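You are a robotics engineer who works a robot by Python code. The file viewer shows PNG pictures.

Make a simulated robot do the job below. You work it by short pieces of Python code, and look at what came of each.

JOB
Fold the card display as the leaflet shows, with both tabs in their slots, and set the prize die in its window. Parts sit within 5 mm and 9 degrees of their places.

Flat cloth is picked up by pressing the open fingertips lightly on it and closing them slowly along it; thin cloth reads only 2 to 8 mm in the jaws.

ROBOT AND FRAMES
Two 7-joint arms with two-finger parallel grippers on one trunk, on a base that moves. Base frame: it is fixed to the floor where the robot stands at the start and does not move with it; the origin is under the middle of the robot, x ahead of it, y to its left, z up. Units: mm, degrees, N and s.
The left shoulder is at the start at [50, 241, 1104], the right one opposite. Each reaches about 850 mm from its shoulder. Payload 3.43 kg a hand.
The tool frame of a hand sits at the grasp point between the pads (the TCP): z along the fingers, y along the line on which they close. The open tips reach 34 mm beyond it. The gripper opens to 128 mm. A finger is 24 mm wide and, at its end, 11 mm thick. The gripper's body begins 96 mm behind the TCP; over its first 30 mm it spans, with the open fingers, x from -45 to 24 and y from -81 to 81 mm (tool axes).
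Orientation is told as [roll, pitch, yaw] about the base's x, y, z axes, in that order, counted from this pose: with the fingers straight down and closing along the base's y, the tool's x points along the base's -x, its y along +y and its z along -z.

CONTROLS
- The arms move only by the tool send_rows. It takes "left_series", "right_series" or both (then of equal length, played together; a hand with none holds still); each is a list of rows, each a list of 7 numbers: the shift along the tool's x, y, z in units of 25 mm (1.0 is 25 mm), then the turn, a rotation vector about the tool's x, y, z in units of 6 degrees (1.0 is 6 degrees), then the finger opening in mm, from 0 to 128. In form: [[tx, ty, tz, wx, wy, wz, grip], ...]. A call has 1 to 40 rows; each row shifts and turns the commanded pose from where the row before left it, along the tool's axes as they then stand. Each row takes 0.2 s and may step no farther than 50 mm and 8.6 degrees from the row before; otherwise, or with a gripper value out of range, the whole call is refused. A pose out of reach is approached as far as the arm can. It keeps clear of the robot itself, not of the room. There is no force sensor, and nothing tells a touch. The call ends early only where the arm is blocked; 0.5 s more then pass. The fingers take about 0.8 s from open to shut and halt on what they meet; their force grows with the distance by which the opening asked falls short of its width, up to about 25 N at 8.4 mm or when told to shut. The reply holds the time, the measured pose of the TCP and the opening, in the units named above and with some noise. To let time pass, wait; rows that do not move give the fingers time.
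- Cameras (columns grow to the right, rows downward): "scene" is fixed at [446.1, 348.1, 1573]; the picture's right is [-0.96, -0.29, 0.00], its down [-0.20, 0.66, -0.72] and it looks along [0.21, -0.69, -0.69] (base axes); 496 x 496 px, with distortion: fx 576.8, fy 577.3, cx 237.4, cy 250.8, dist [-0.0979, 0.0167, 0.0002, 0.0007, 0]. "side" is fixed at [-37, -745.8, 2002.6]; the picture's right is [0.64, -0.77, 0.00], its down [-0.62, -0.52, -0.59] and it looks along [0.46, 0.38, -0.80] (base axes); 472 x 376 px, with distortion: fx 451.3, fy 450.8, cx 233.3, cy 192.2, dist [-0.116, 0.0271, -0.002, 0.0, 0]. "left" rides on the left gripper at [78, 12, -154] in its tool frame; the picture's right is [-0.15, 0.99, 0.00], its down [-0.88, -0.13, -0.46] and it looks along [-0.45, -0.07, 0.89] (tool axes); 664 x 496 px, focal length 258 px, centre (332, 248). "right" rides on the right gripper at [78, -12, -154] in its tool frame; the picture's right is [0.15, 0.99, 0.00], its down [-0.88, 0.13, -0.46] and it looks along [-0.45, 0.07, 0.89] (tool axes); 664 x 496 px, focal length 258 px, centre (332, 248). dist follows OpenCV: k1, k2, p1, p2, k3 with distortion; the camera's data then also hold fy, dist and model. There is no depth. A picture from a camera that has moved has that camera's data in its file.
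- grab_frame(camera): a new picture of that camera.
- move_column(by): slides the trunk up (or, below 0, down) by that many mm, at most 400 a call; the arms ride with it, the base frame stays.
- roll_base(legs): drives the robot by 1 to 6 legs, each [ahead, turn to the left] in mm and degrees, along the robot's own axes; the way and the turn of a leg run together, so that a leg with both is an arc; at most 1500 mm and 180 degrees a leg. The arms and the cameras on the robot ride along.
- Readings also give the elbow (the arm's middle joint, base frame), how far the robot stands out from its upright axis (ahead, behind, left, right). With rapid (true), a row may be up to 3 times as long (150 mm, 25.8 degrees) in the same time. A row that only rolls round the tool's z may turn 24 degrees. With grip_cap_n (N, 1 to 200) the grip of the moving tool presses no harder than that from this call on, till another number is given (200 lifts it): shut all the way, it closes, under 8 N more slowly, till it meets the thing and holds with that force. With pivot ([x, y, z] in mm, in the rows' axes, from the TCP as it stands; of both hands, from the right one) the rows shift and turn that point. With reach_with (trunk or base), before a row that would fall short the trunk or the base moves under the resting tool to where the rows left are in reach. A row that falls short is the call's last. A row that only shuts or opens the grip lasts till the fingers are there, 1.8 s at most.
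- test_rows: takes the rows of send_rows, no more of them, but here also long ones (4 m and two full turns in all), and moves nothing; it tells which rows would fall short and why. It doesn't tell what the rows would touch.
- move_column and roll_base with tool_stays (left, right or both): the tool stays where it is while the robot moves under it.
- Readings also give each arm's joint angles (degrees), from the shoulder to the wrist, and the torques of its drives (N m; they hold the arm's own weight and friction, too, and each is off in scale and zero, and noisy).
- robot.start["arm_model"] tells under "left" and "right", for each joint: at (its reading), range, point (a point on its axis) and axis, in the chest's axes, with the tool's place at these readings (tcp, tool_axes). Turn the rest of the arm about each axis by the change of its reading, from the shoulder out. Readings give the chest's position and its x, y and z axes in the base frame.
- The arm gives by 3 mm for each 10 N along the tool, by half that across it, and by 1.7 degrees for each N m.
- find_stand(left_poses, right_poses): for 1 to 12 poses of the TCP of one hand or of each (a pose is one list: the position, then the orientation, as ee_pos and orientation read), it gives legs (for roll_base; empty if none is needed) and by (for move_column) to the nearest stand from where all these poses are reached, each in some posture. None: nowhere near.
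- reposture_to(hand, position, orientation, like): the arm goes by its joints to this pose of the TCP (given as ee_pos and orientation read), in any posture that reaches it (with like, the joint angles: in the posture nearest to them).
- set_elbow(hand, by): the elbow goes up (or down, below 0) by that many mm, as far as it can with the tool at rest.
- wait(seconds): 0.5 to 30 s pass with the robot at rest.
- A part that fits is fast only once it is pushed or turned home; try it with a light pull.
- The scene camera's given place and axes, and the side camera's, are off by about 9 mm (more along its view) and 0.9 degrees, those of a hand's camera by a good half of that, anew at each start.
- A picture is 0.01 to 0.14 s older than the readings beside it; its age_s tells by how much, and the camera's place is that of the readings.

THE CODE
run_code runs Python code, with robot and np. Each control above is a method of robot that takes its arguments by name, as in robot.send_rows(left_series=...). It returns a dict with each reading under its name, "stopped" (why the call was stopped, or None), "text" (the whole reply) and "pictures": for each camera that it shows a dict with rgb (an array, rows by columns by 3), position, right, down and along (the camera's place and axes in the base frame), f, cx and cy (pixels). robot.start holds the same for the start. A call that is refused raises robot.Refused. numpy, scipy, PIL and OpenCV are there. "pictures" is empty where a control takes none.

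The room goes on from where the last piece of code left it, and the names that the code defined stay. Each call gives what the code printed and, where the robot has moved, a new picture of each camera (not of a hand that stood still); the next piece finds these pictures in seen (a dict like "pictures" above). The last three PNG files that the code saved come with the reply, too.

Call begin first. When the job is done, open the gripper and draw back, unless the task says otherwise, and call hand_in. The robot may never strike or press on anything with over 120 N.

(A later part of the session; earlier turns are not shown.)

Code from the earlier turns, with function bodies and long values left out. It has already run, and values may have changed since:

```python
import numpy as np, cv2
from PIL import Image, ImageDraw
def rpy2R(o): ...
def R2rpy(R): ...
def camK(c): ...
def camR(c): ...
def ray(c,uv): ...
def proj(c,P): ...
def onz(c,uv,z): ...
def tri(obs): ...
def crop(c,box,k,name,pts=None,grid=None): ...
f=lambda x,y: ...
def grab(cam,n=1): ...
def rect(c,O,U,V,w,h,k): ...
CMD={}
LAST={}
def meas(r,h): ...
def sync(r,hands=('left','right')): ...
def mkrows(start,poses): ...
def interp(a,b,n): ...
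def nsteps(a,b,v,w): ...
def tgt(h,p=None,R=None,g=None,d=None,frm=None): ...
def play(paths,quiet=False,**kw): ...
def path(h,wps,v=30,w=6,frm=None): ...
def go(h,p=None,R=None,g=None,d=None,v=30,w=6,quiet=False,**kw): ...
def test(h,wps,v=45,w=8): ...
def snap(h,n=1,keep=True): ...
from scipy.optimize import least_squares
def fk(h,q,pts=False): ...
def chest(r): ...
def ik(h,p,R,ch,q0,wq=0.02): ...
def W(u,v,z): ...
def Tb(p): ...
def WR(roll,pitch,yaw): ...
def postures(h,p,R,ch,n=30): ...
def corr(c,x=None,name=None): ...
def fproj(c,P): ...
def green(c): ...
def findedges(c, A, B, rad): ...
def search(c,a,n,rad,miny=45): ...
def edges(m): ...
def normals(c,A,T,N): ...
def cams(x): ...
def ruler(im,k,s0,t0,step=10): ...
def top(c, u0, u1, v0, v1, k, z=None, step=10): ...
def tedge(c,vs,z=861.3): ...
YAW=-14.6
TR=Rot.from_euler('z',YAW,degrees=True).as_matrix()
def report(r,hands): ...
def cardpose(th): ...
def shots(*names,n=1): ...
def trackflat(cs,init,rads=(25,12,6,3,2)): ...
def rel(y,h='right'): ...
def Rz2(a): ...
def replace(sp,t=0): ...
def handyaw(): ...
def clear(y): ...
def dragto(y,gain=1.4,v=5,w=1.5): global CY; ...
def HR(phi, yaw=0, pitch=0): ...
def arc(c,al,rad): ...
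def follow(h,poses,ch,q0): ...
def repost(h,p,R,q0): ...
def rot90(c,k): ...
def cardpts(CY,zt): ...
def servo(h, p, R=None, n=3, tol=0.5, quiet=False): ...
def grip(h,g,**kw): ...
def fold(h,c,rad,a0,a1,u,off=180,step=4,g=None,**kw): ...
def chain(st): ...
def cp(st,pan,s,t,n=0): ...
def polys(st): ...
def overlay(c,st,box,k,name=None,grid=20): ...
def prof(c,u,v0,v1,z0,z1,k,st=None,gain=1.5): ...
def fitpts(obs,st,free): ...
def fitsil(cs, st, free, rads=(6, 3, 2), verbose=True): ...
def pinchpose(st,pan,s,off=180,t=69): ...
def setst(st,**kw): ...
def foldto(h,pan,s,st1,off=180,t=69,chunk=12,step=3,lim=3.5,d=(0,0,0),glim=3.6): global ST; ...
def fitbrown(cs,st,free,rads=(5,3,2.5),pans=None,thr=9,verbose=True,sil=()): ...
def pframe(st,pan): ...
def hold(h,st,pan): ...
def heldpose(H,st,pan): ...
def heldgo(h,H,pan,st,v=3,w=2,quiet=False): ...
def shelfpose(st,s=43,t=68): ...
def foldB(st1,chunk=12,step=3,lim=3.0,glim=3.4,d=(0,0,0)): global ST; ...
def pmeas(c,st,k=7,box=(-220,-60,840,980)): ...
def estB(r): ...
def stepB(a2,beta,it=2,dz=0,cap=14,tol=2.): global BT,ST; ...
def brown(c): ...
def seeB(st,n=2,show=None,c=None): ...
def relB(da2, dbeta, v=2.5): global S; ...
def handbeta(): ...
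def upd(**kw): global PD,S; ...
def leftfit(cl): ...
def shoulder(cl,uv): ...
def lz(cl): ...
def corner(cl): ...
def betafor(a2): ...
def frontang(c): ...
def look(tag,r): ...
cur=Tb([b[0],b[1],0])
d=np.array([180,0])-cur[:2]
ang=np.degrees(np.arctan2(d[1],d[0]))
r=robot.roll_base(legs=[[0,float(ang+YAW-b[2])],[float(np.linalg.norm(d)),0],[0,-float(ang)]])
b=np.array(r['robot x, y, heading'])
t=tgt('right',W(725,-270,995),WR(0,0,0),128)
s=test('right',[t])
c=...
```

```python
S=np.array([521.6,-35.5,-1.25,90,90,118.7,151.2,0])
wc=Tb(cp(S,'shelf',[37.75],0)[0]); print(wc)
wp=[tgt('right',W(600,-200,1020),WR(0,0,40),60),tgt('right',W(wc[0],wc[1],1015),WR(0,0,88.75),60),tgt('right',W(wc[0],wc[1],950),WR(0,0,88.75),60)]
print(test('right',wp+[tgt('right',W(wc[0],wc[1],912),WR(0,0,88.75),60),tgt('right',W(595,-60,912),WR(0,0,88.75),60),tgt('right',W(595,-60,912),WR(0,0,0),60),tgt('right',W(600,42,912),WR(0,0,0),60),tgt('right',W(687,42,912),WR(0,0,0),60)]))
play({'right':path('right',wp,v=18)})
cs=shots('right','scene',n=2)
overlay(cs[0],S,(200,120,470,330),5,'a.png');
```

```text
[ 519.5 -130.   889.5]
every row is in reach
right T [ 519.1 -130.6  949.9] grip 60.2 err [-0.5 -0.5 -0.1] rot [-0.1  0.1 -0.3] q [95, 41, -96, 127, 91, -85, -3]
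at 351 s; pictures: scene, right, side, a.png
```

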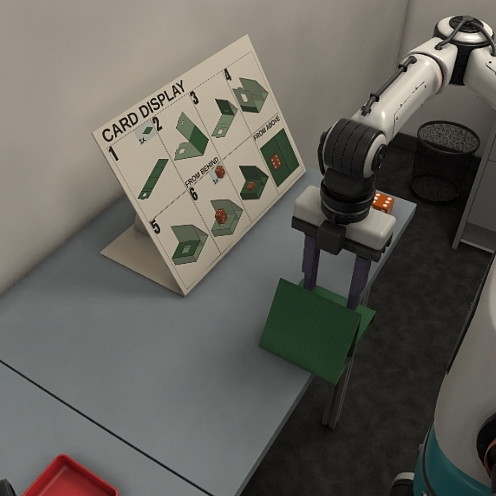

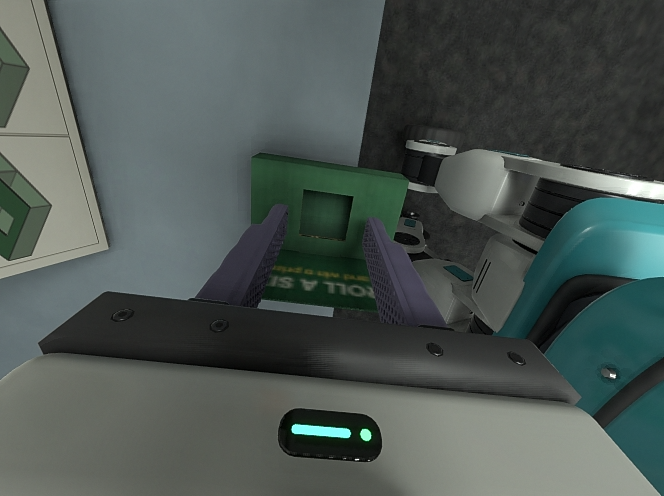

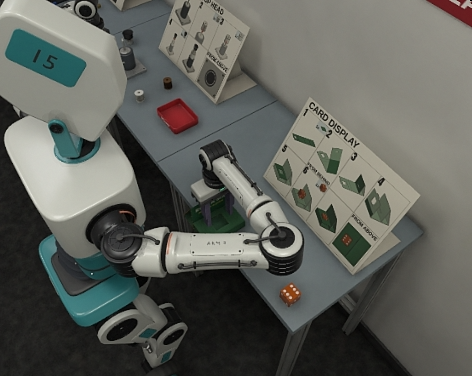

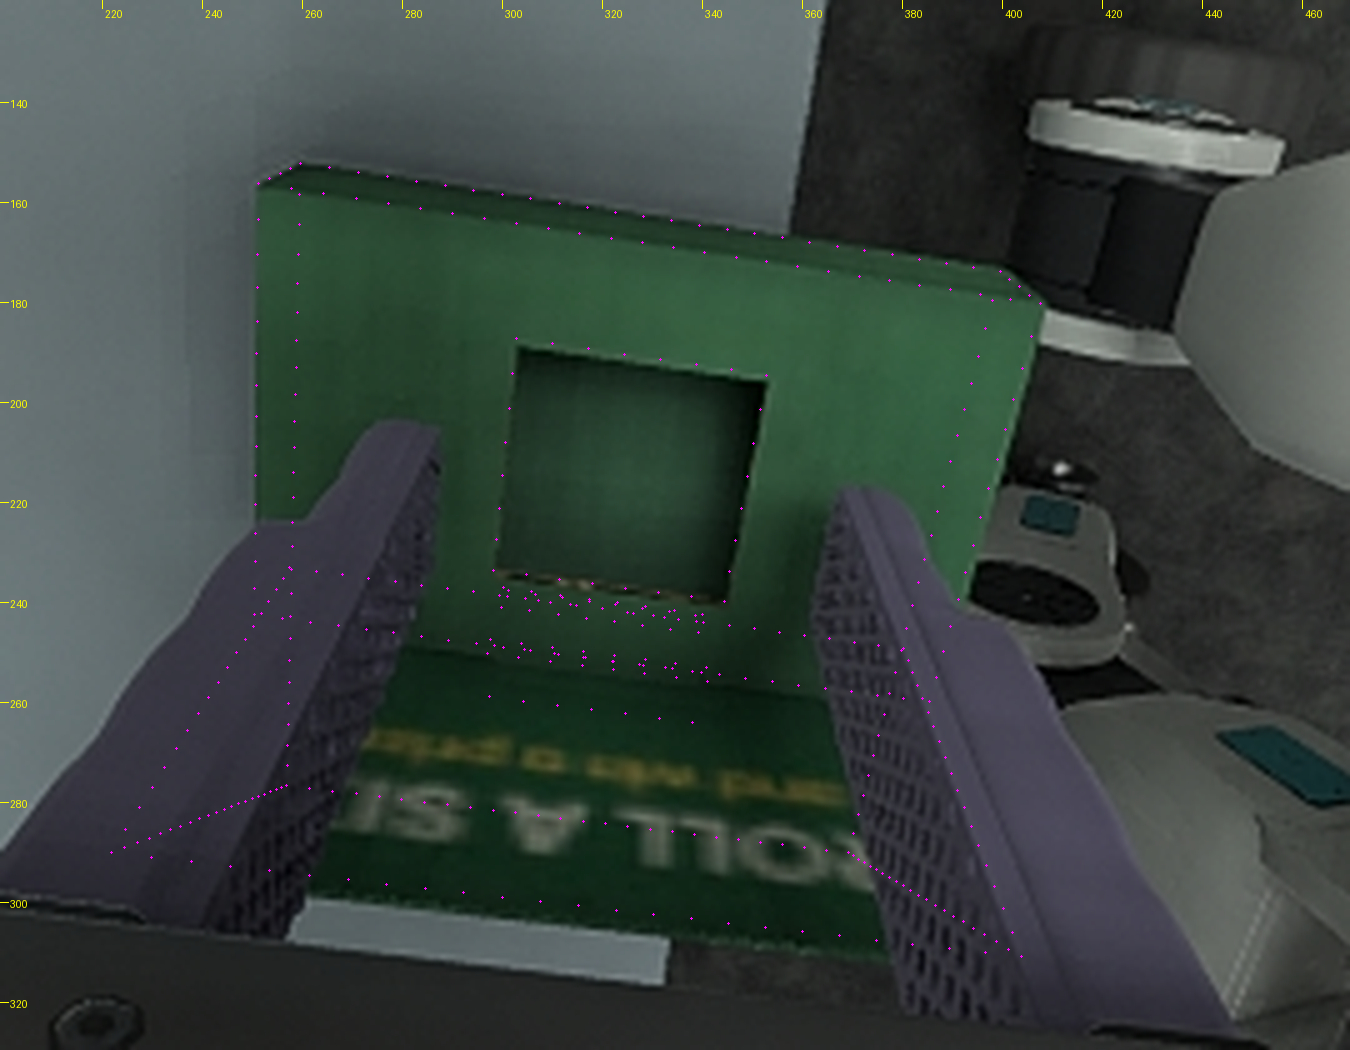

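```python
go('right',g=4,quiet=True,grip_cap_n=6)
go('right',W(wc[0],wc[1],909.5),v=6)
grip('right',18)
go('right',W(560,-110,909.5),v=5)
go('right',W(598,-75,909.5),v=5)
```

```text
right T [ 519.7 -130.2  909.8] grip 3.1 err [ 0.2 -0.2  0.3] rot [ 0.   0.1 -0.2] q [90, 40, -100, 126, 84, -82, -2]
right T [ 519.7 -130.1  909.8] grip 18.0 err [ 0.1 -0.1  0.3] rot [ 0.   0.1 -0.2] q [90, 40, -100, 126, 84, -82, -2]
right T [ 560.2 -110.6  908.5] grip 17.9 err [ 0.2 -0.6 -1. ] rot [-0.1  0.2 -0.3] q [90, 35, -98, 116, 86, -83, -7]
right T [597.2 -74.8 908.4] grip 18.0 err [-0.8  0.2 -1.1] rot [-0.1  0.1 -0.3] q [90, 26, -98, 104, 88, -82, -11]
at 363 s; pictures: scene, right, side
```

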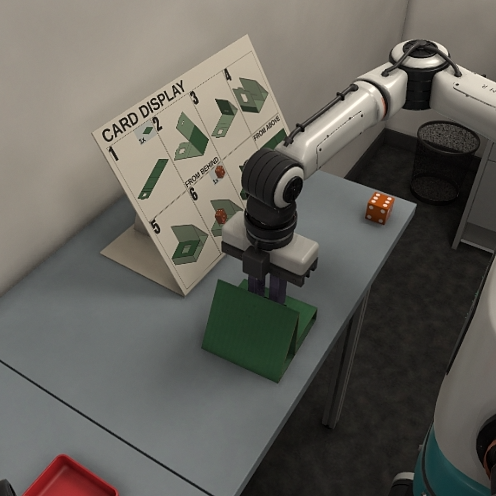

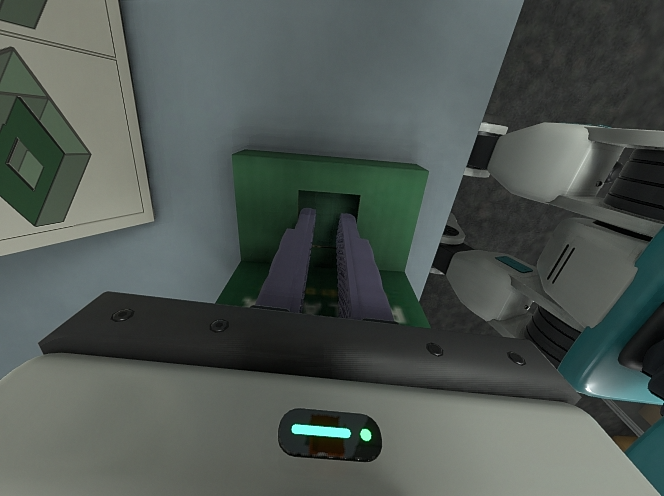

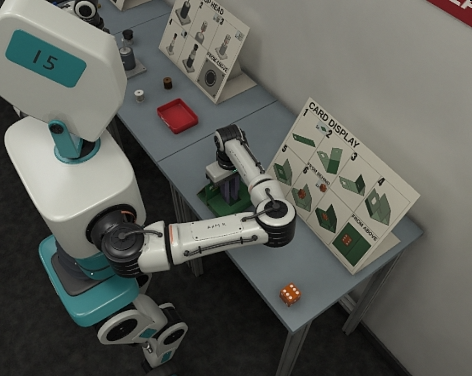

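```python
go('right',W(595,-10,909.5),WR(0,0,45),v=4,w=2.5)
go('right',W(600,42,909.5),WR(0,0,0),v=4,w=2.5)
go('right',W(670,42,909.5),v=4)
cs=shots('right','scene',n=2)
S=np.array([670-10+94.5,42,-90,90,90,118.7,151.2,0]); 
S=fitsil(cs,S,[0,1,2],rads=(14,8,4,2))
overlay(cs[0],S,(200,120,470,330),5,'a.png');
```

```text
right T [595.2 -10.6 909.4] grip 17.9 err [ 0.2 -0.6 -0.1] rot [ 0.1  0.3 -0.1] q [90, 15, -97, 97, 89, -83, 37]
right T [601.1  40.5 908.3] grip 17.9 err [ 1.1 -1.5 -1.2] rot [-0.1 -0.3 -0. ] q [89, 6, -96, 88, 89, -83, 82]
right T [670.1  41.9 909.9] grip 18.0 err [ 0.1 -0.1  0.4] rot [-0.1 -0.1 -0.1] q [88, 1, -95, 70, 90, -85, 69]
sil [755.6  42.8 -90.   90.   90.  118.7 151.2   0. ] n 122 med 0.31
at 375 s; pictures: scene, right, side, a.png
```

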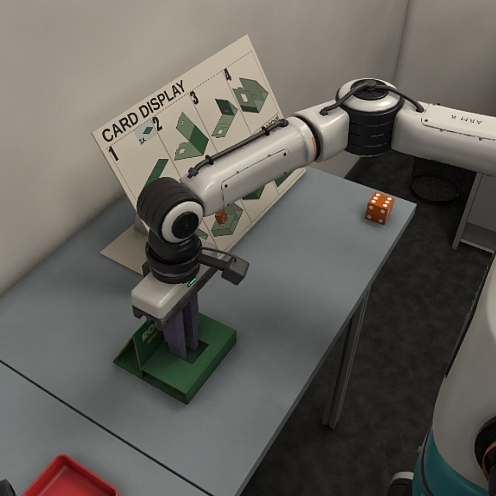

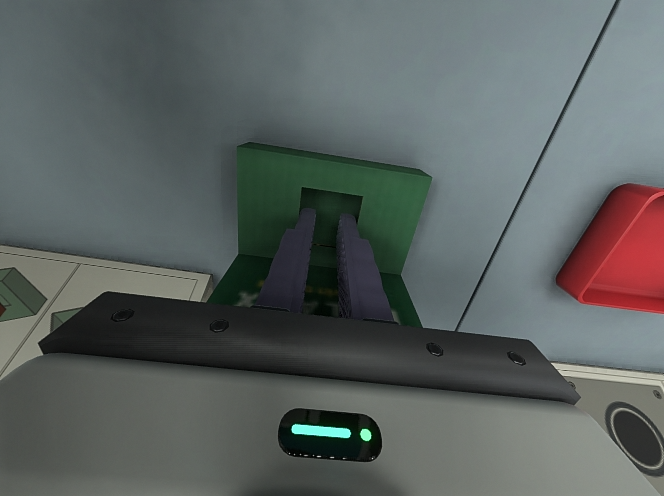

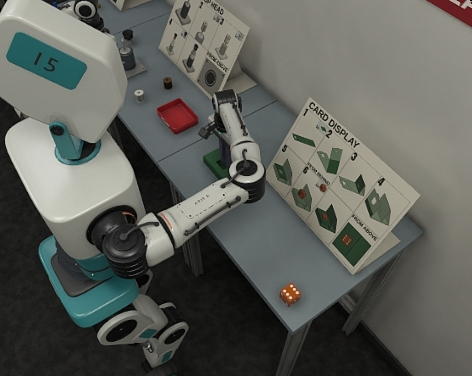

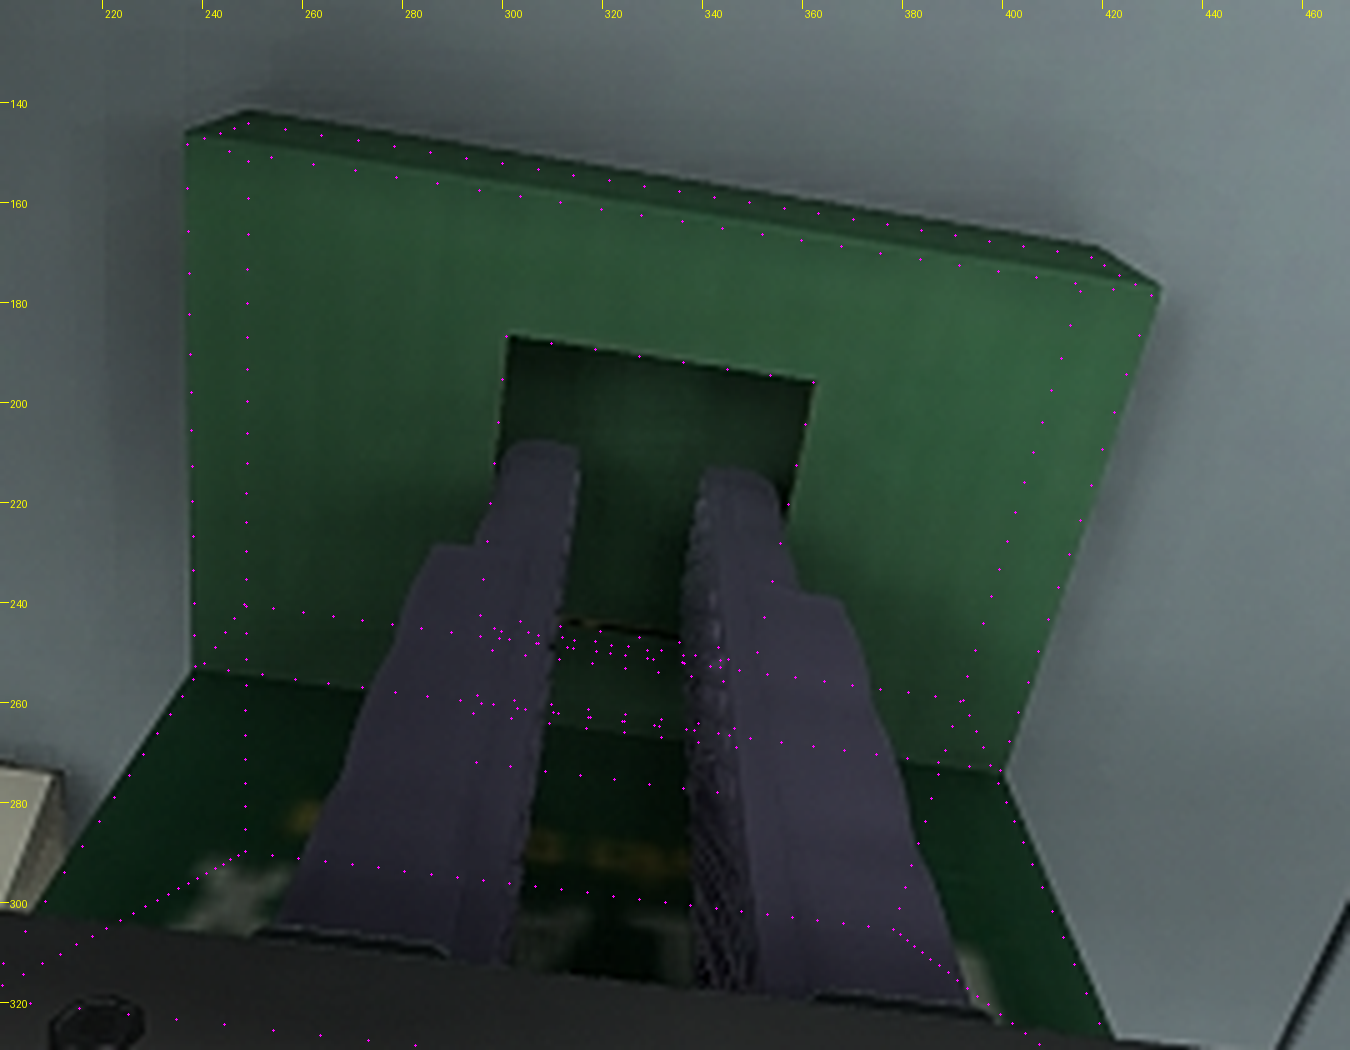

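```python
go('right',W(695.6,41.3,909.5),v=3)
go('right',W(687,41.8,909.5),v=3,quiet=True)
grip('right',5)
go('right',W(687,42,950),v=6,quiet=True)
go('right',g=70,quiet=True)
cs=shots('right','scene',n=2)
S[0]=781; S=fitsil(cs,S,[0,1,2],rads=(6,4,2))
overlay(cs[0],S,(200,120,470,330),5,'a.png'); CW=cs[0]
go('right',W(640,20,1020),v=20,quiet=True)
wp=[tgt('right',W(590,-200,1020),WR(0,0,0),90),tgt('right',W(552,-421,985),WR(0,0,0),90),tgt('right',W(552,-421,955),WR(0,0,0),90)]
s=test('right',wp+[tgt('right',W(552,-421,915),WR(0,0,0),90)]); print(s)
if s.startswith('every'):
    play({'right':path('right',wp,v=22)})
    cd=shots('right','scene',n=2); crop(cd[0],(250,150,410,290),8,'b.png',grid=10)
```

```text
right T [694.6  40.5 909.1] grip 18.0 err [-1.  -0.8 -0.4] rot [-0.1 -0.1 -0.1] q [88, -1, -94, 62, 90, -85, 63]
right T [687.1  39.9 910.5] grip 3.7 err [ 0.1 -1.9  1. ] rot [-0.1 -0.2 -0.2] q [88, 0, -94, 65, 90, -85, 65]
sil [780.9  41.9 -90.3  90.   90.  118.7 151.2   0. ] n 106 med 0.35
every row is in reach
right T [ 552.1 -422.9  954.4] grip 89.9 err [ 0.1 -1.9 -0.6] rot [ 0.   0.  -0.4] q [89, 85, -88, 114, 90, -91, 29]
at 390 s; pictures: scene, right, side, a.png, b.png
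```

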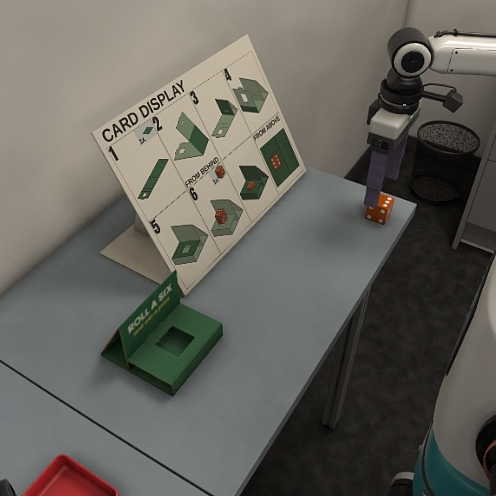

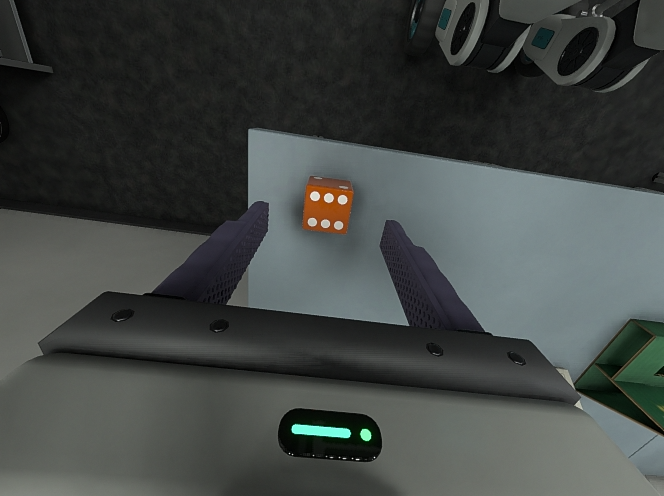

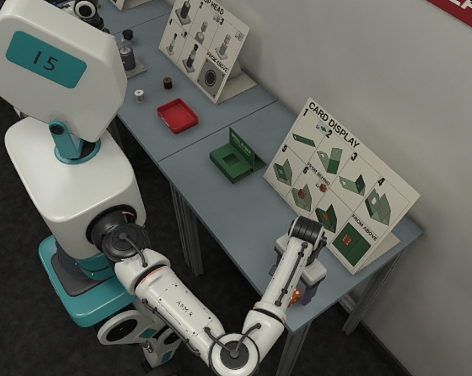

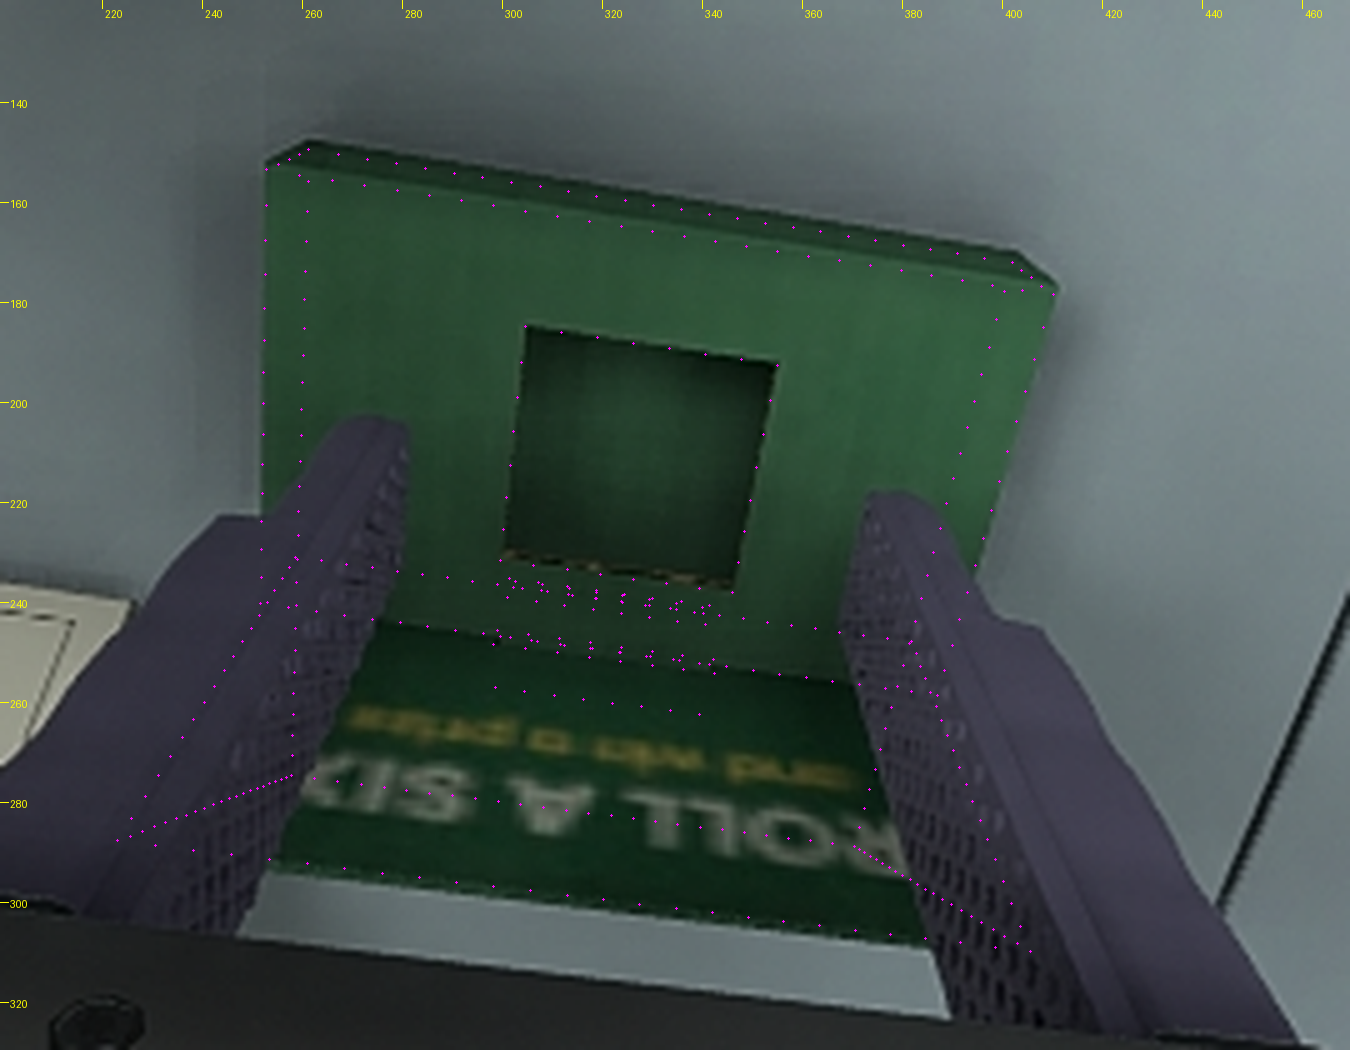

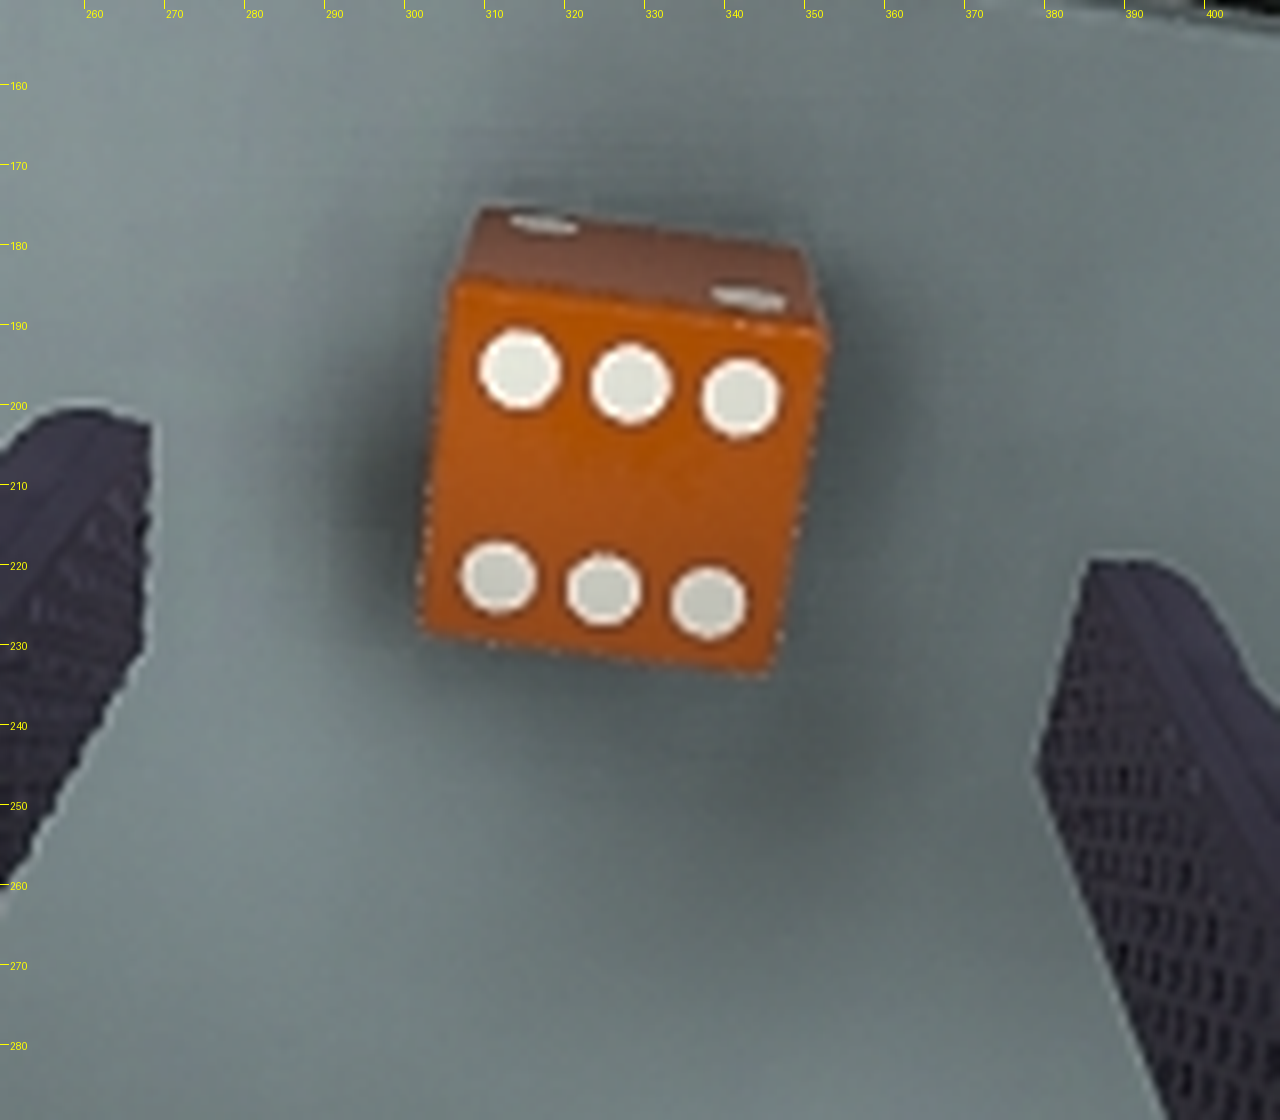

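```python
def diepts(y,z0=860):
    u,v,yw,a=y[:4]; h=a/2; L_=np.array([[-h,-h,a],[-h,h,a],[h,h,a],[h,-h,a],[-h,-h,0],[-h,h,0]])
    return np.c_[L_[:,:2]@Rz2(yw).T+[u,v],L_[:,2]+z0]@TR.T
uv=np.array([(305.6,183.9),(353.3,190.3),(345.8,233.8),(301.1,228.2),(309.2,175.0),(349.5,180.3)])
s=least_squares(lambda y:(fproj(cd[0],diepts(y))-uv).ravel(),[550,-421,0,40]); DY=s.x; print(DY,np.abs(s.fun).max())
pd=W(DY[0],DY[1],860+DY[3]-10+33.7)
go('right',pd+[0,0,18],WR(0,0,DY[2]),g=60,v=10,quiet=True)
go('right',pd,v=5); servo('right',pd,n=2,tol=.9)
grip('right',0,grip_cap_n=15); r=robot.wait(seconds=1); LAST['r']=r; report(r,['right'])
cg=shots('right',n=2)[0]; crop(cg,(250,150,410,290),8,'b.png',grid=10);
```

```text
[ 546.6 -422.6    0.7   39.7] 0.4380227506381118
right T [ 545.9 -422.2  923.8] grip 59.7 err [-0.7  0.3  0.4] rot [0.  0.  0.3] q [85, 86, -90, 114, 87, -86, 28]
servo right [ 548.  -422.1  923.3] cmd [ 547.1 -421.9  923.8]
right T [ 548.  -422.   923.4] grip 39.2 err [ 0.8 -0.1 -0.4] rot [-0.2 -0.  -0.1] q [85, 85, -90, 114, 87, -86, 28]
right T [ 548.  -422.   923.4] grip 39.2 err [ 0.8 -0.1 -0.4] rot [-0.2 -0.  -0.1] q [85, 85, -90, 114, 87, -86, 28]
at 396 s; pictures: scene, right, side, b.png
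```

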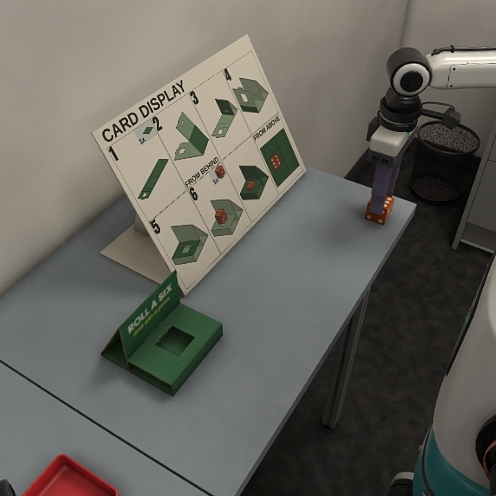

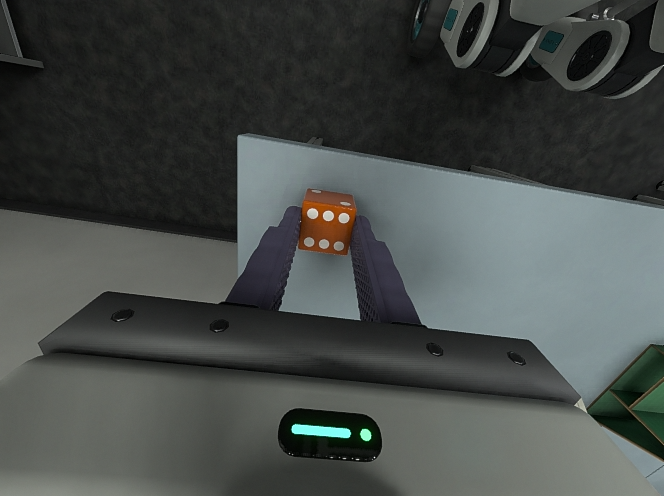

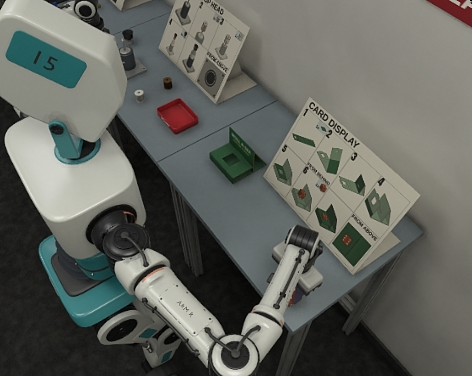

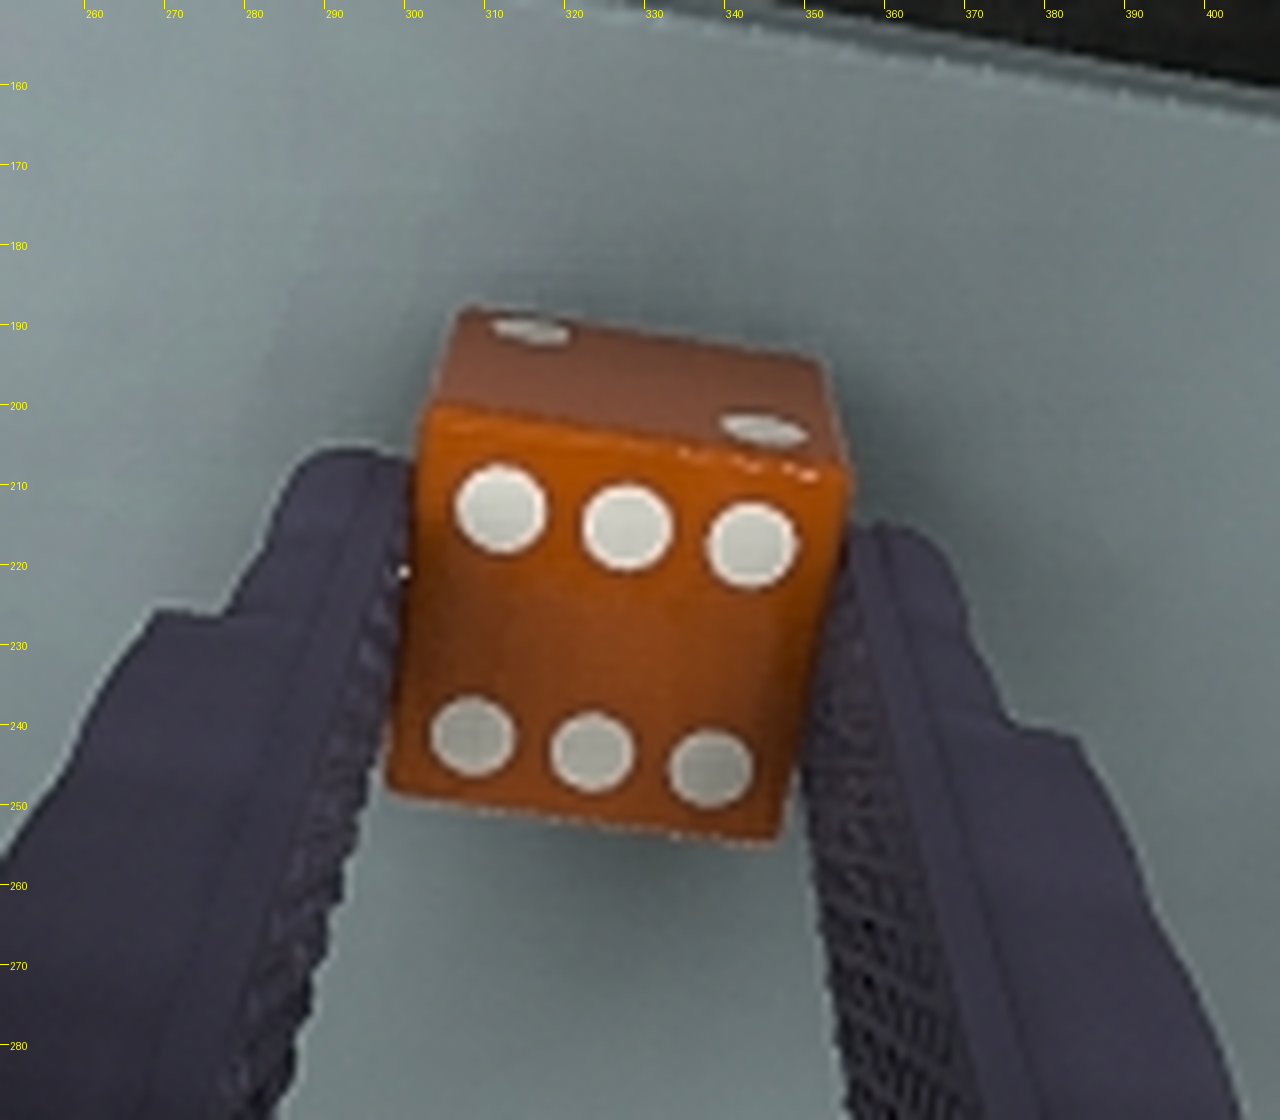

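```python
uv=np.array([(302.6,199.2),(356.2,207.2),(346.8,254.8),(296.9,248.2),(306.6,187.2),(352.0,193.8)])
s=least_squares(lambda y:(fproj(cg,diepts(y))-uv).ravel(),DY); DG=s.x; print(DG,np.abs(s.fun).max())
Rc=camR(cg); DC=Rc@(W(DG[0],DG[1],860)-cg['position']); DA=Rc@W(*(Rz2(DG[2])@[1,0]),0)   # die's bottom centre and axis in the camera's frame
go('right',d=[0,0,10],v=4); c=shots('right')[0]; print('picture change at die',np.abs(c['rgb'][195:250,305:345].astype(float)-cg['rgb'][195:250,305:345]).mean())
wc=Tb(cp(S,'shelf',[37.75],0)[0]); print(wc)
wp=[tgt('right',W(560,-410,972)),tgt('right',W(600,-100,975),WR(0,0,-.3)),tgt('right',W(640,42,975),WR(0,0,-.3)),tgt('right',W(wc[0]+1,wc[1],966),WR(0,0,-.3))]
play({'right':path('right',wp,v=14)})
def dierel():
    global S
    c=shots('right',n=2)[0]; S=fitsil([c],S,[0,1,2],rads=(5,3,2)); Rc=camR(c)
    b=Tb(c['position']+Rc.T@DC); ax=Tb(Rc.T@DA); w=Tb(cp(S,'shelf',[37.75],0)[0])
    print('die bottom',b,'window',w,'off',(b-w)[:2],'yaw off',round(np.degrees(np.arctan2(ax[1],ax[0]))-(S[2]+90),2),'tilt',round(np.degrees(ax[2]),2)); return c,b-w
c,e=dierel(); overlay(c,S,(230,130,430,300),6,'a.png');
```

```text
[ 546.4 -421.5    0.6   39.6] 0.6022654602285797
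right T [ 546.5 -422.1  933.9] grip 39.2 err [-0.6 -0.1  0.1] rot [-0.2 -0.  -0.1] q [86, 86, -89, 114, 88, -87, 28]
picture change at die 6.953484848484848
[686.4  42.4 889.5]
right T [687.3  41.8 964.6] grip 39.2 err [-0.1 -0.6 -1.4] rot [-0.  -0.1  0. ] q [92, 0, -90, 65, 92, -90, 65]
sil [780.9  41.1 -90.3  90.   90.  118.7 151.2   0. ] n 69 med 0.24
die bottom [686.8  41.3 902.4] window [686.3  41.5 889.5] off [ 0.4 -0.2] yaw off -0.05 tilt -0.08
at 406 s; pictures: scene, right, side, a.png
```

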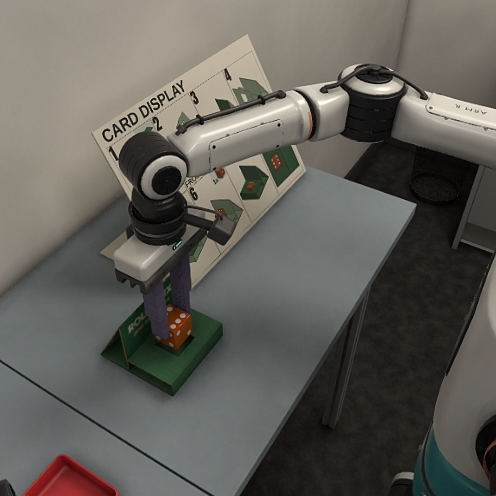

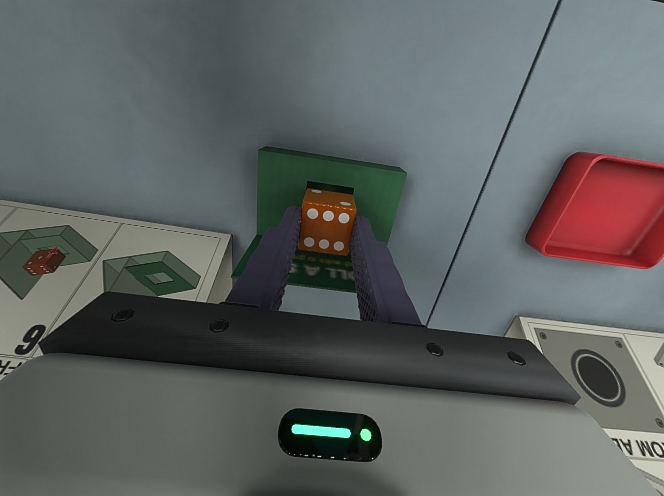

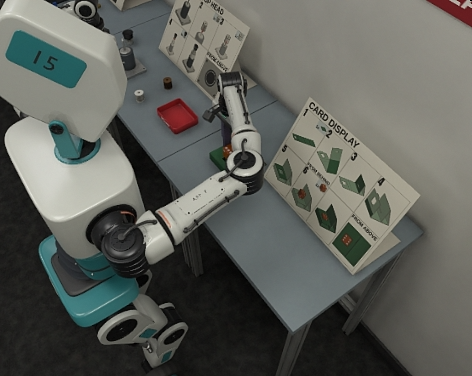

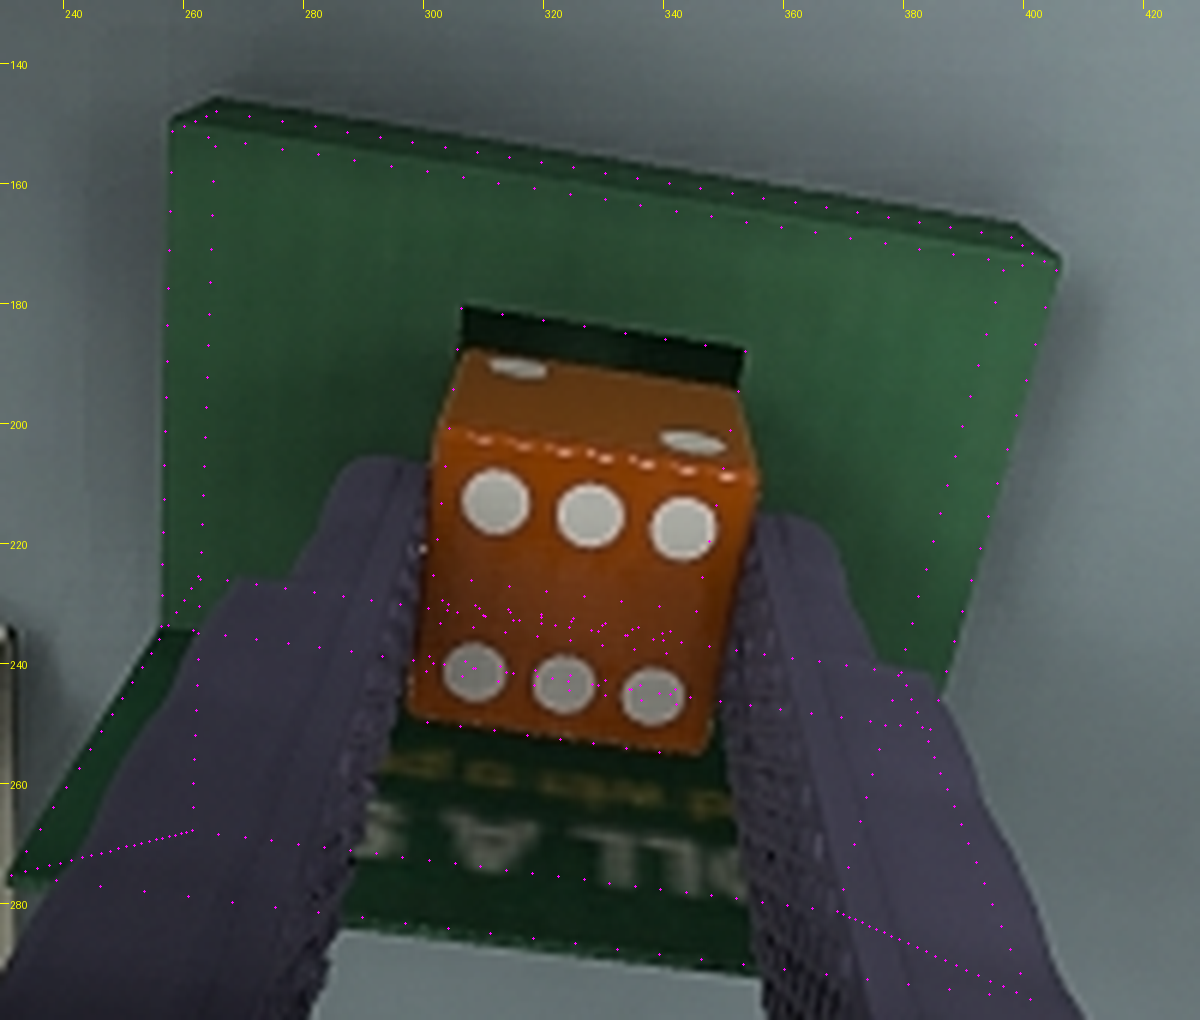

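```python
go('right',d=W(-.4,.2,-9),v=3)
c,e=dierel()
for i in range(2):
    if np.abs(e[:2]).max()>.7:
        go('right',d=W(-.8*e[0],-.8*e[1],0)); c,e=dierel()
a=np.array(crop(c,(280,160,380,260),7,'_t.tmp.jpg'))
for i in range(3):
    r=go('right',d=[0,0,-2.5],v=2); print(r['right_joint torques'][:4])
    if meas(r,'right')[0][2]-CMD['right'][0][2]>2.2: print('HALT'); break
c,e=dierel()
Image.fromarray(np.hstack([a,np.array(crop(c,(280,160,380,260),7,'_t.tmp.jpg'))])).save('a.png')
```

```text
right T [687.5  42.  956.5] grip 39.2 err [ 0.6 -0.6 -0.5] rot [-0.  -0.1  0. ] q [91, 0, -91, 65, 91, -90, 65]
sil [780.2  42.7 -90.2  90.   90.  118.7 151.2   0. ] n 63 med 0.2
die bottom [685.9  43.7 893.4] window [685.6  43.  889.5] off [0.3 0.7] yaw off -0.06 tilt -0.02
right T [687.6  41.7 954.6] grip 39.2 err [ 0.6 -0.9  0.1] rot [-0.  -0.1 -0.1] q [91, 0, -91, 65, 91, -90, 65]
[10.9, -1.22, 7.05, -0.46]
right T [687.2  41.8 951.9] grip 39.2 err [ 0.2 -0.8 -0.1] rot [-0.  -0.1  0. ] q [91, 0, -91, 65, 91, -89, 65]
[10.81, -0.84, 6.81, -0.56]
right T [687.5  42.5 949.3] grip 39.2 err [ 0.5 -0.1 -0.2] rot [-0.  -0.1  0. ] q [90, 0, -91, 65, 91, -89, 65]
[10.68, -0.98, 6.53, -0.44]
sil [780.1  41.9 -90.1  90.   90.  118.7 151.2   0. ] n 65 med 0.22
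die bottom [686.2  42.5 885.4] window [685.5  42.1 889.5] off [0.7 0.4] yaw off -0.07 tilt -0.11
at 410 s; pictures: scene, right, side, a.png
```

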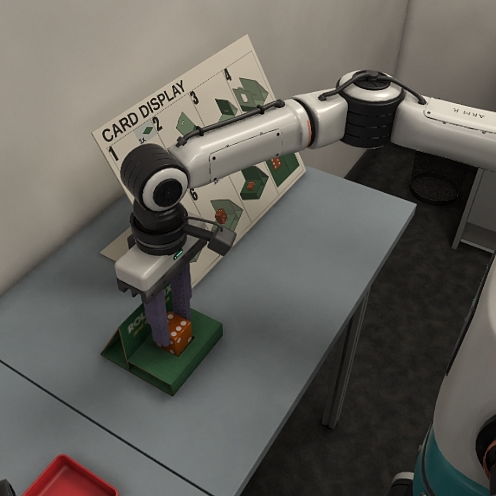

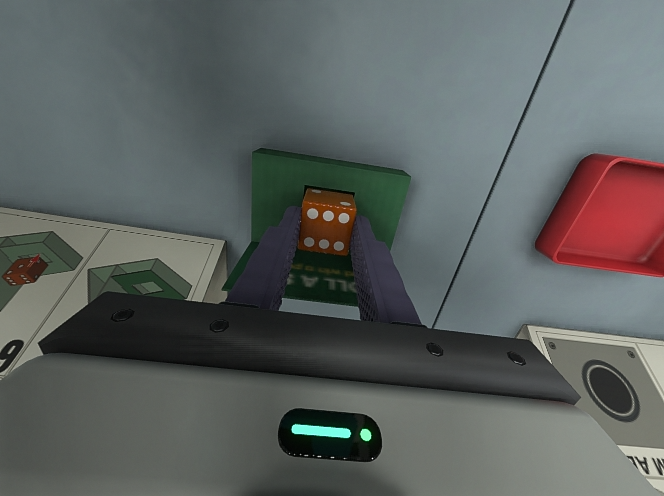

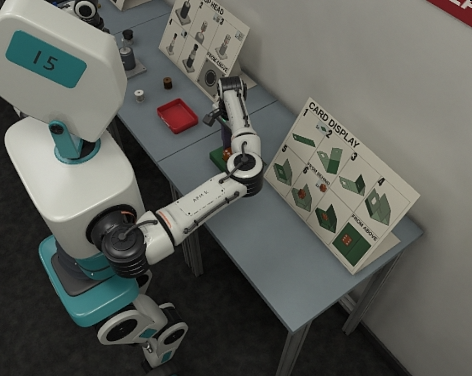

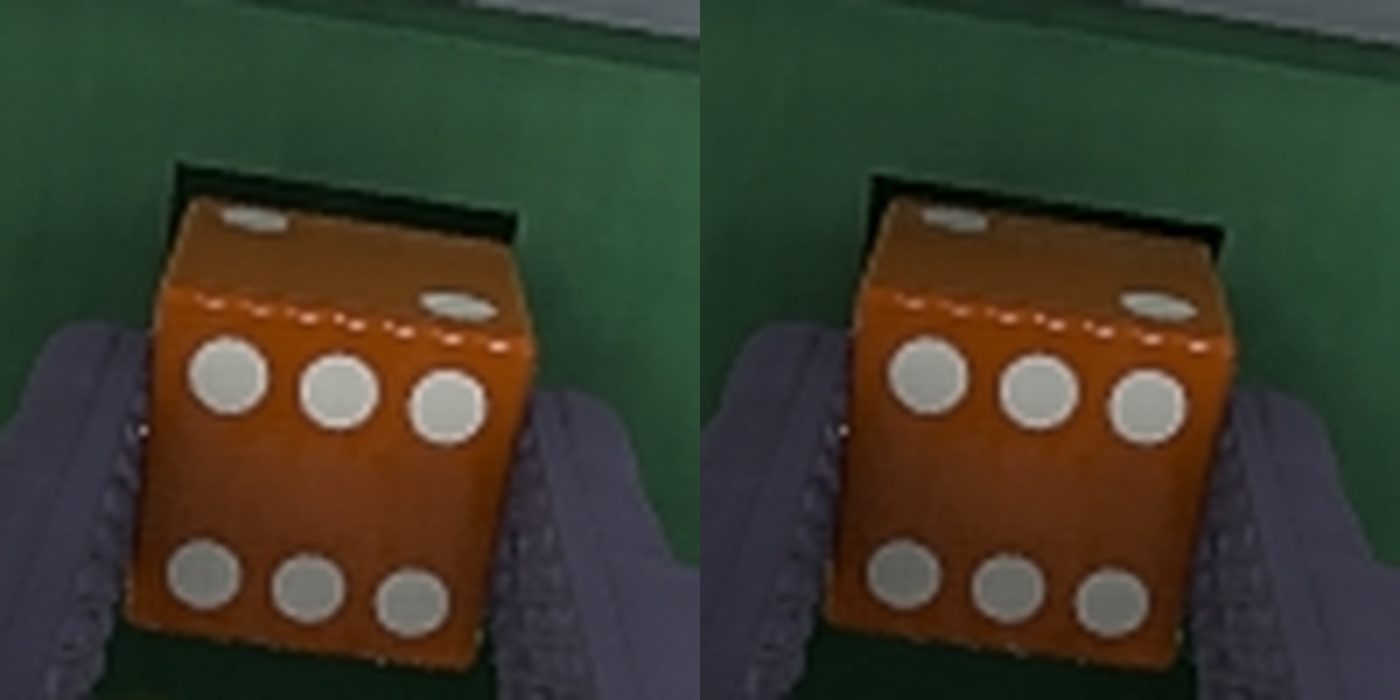

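```python
r=go('right',d=W(-.5,-.2,-9),v=2.5); print(r['right_joint torques'][:4])
r=go('right',d=[0,0,-9.5],v=2.5); t0=r['right_joint torques'][0]; print(r['right_joint torques'][:4])
for i in range(7):
    r=go('right',d=[0,0,-1]); print(r['right_joint torques'][:4])
    if r['right_joint torques'][0]<t0-1.0: print('touch'); break
c,e=dierel()
```

```text
right T [685.8  40.8 939.3] grip 39.2 err [-0.7 -1.6 -1.2] rot [-0.  -0.1  0. ] q [89, 0, -92, 65, 90, -88, 65]
[10.74, -0.57, 6.72, -0.27]
right T [687.   43.2 930.9] grip 39.2 err [ 0.5  0.8 -0.1] rot [-0.  -0.1  0. ] q [88, 0, -92, 65, 89, -88, 65]
[10.83, -1.32, 6.7, 0.03]
right T [686.3  41.6 929.1] grip 39.2 err [-0.2 -0.7 -0.9] rot [-0.  -0.1  0. ] q [88, 0, -92, 65, 89, -88, 65]
[10.9, -1.69, 6.65, -0.12]
right T [686.4  41.7 929.1] grip 39.2 err [-0.1 -0.7  0.1] rot [-0.  -0.1  0. ] q [88, 0, -92, 65, 89, -88, 65]
[10.73, -1.34, 6.56, -0.43]
right T [687.5  42.3 928. ] grip 39.2 err [ 1.1 -0.1  0. ] rot [-0.  -0.1  0. ] q [88, 0, -92, 64, 89, -87, 65]
[10.97, -1.2, 6.91, -0.39]
right T [687.6  41.4 926.2] grip 39.2 err [ 1.1 -1.  -0.8] rot [-0.  -0.1  0. ] q [88, 0, -92, 64, 89, -87, 65]
[10.98, -1.13, 6.68, -0.41]
right T [687.6  41.4 926.2] grip 39.2 err [ 1.1 -0.9  0.2] rot [-0.  -0.1  0. ] q [88, 0, -92, 64, 89, -87, 65]
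[11.3, -1.3, 6.76, -0.49]
right T [687.3  41.4 925.7] grip 39.2 err [ 0.8 -1.   0.7] rot [-0.  -0.1  0. ] q [88, 0, -92, 65, 89, -87, 65]
[10.0, -0.75, 5.99, -0.27]
right T [686.   42.3 926.5] grip 39.2 err [-0.5 -0.1  2.5] rot [-0.1  0.   0. ] q [88, 0, -92, 64, 89, -87, 65]
[8.85, -1.24, 5.15, -0.39]
touch
sil [781.   42.7 -90.3  90.   90.  118.7 151.2   0. ] n 61 med 0.2
die bottom [686.3  43.  863.5] window [686.4  43.2 889.5] off [-0.1 -0.2] yaw off -0.05 tilt -0.1
at 415 s; pictures: scene, right, side
```

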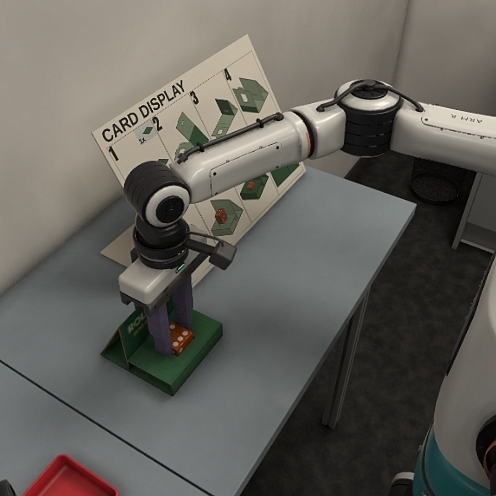

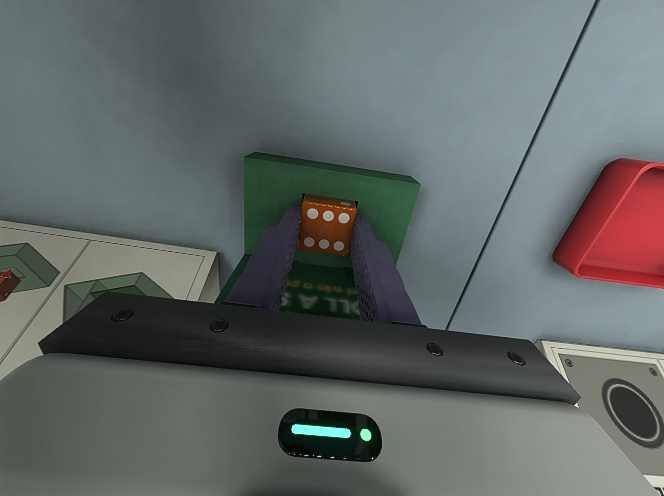

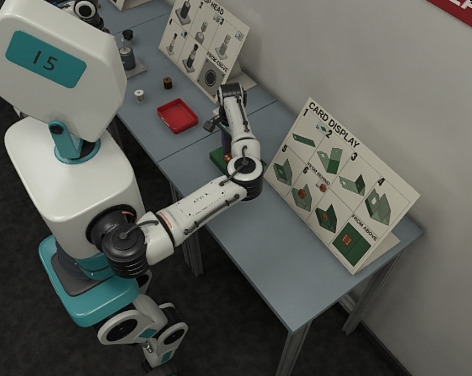

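```python
go('right',d=[0,0,1.8])
grip('right',56)
go('right',d=[0,0,35],v=5,quiet=True)
go('right',g=110,quiet=True,grip_cap_n=200)
c=shots('right',n=3)[0]; S=fitsil([c],S,[0,1,2],rads=(5,3,2)); crop(c,(230,130,430,300),6,'a.png',grid=10); CF=c
go('right',W(630,20,1030),v=15,quiet=True)
go('right',W(560,-260,1090),g=128,v=25)
cs=shots('scene',n=3); crop(cs[0],(85,255,245,410),7,'b.png')
```

```text
right T [685.9  42.4 926.5] grip 39.2 err [-0.6 -0.   0.7] rot [-0.1  0.   0. ] q [88, 0, -92, 65, 89, -87, 65]
right T [685.9  42.4 926.5] grip 56.3 err [-0.6 -0.   0.7] rot [-0.1  0.   0. ] q [88, 0, -92, 65, 89, -87, 65]
sil [780.5  42.3 -90.3  90.   90.  118.7 151.2   0. ] n 86 med 0.26
right T [ 559.1 -258.5 1090.7] grip 127.8 err [-0.9  1.5  0.7] rot [ 0.1 -0.2  0. ] q [102, 59, -77, 116, 106, -108, 60]
at 424 s; pictures: scene, right, side, a.png, b.png
```

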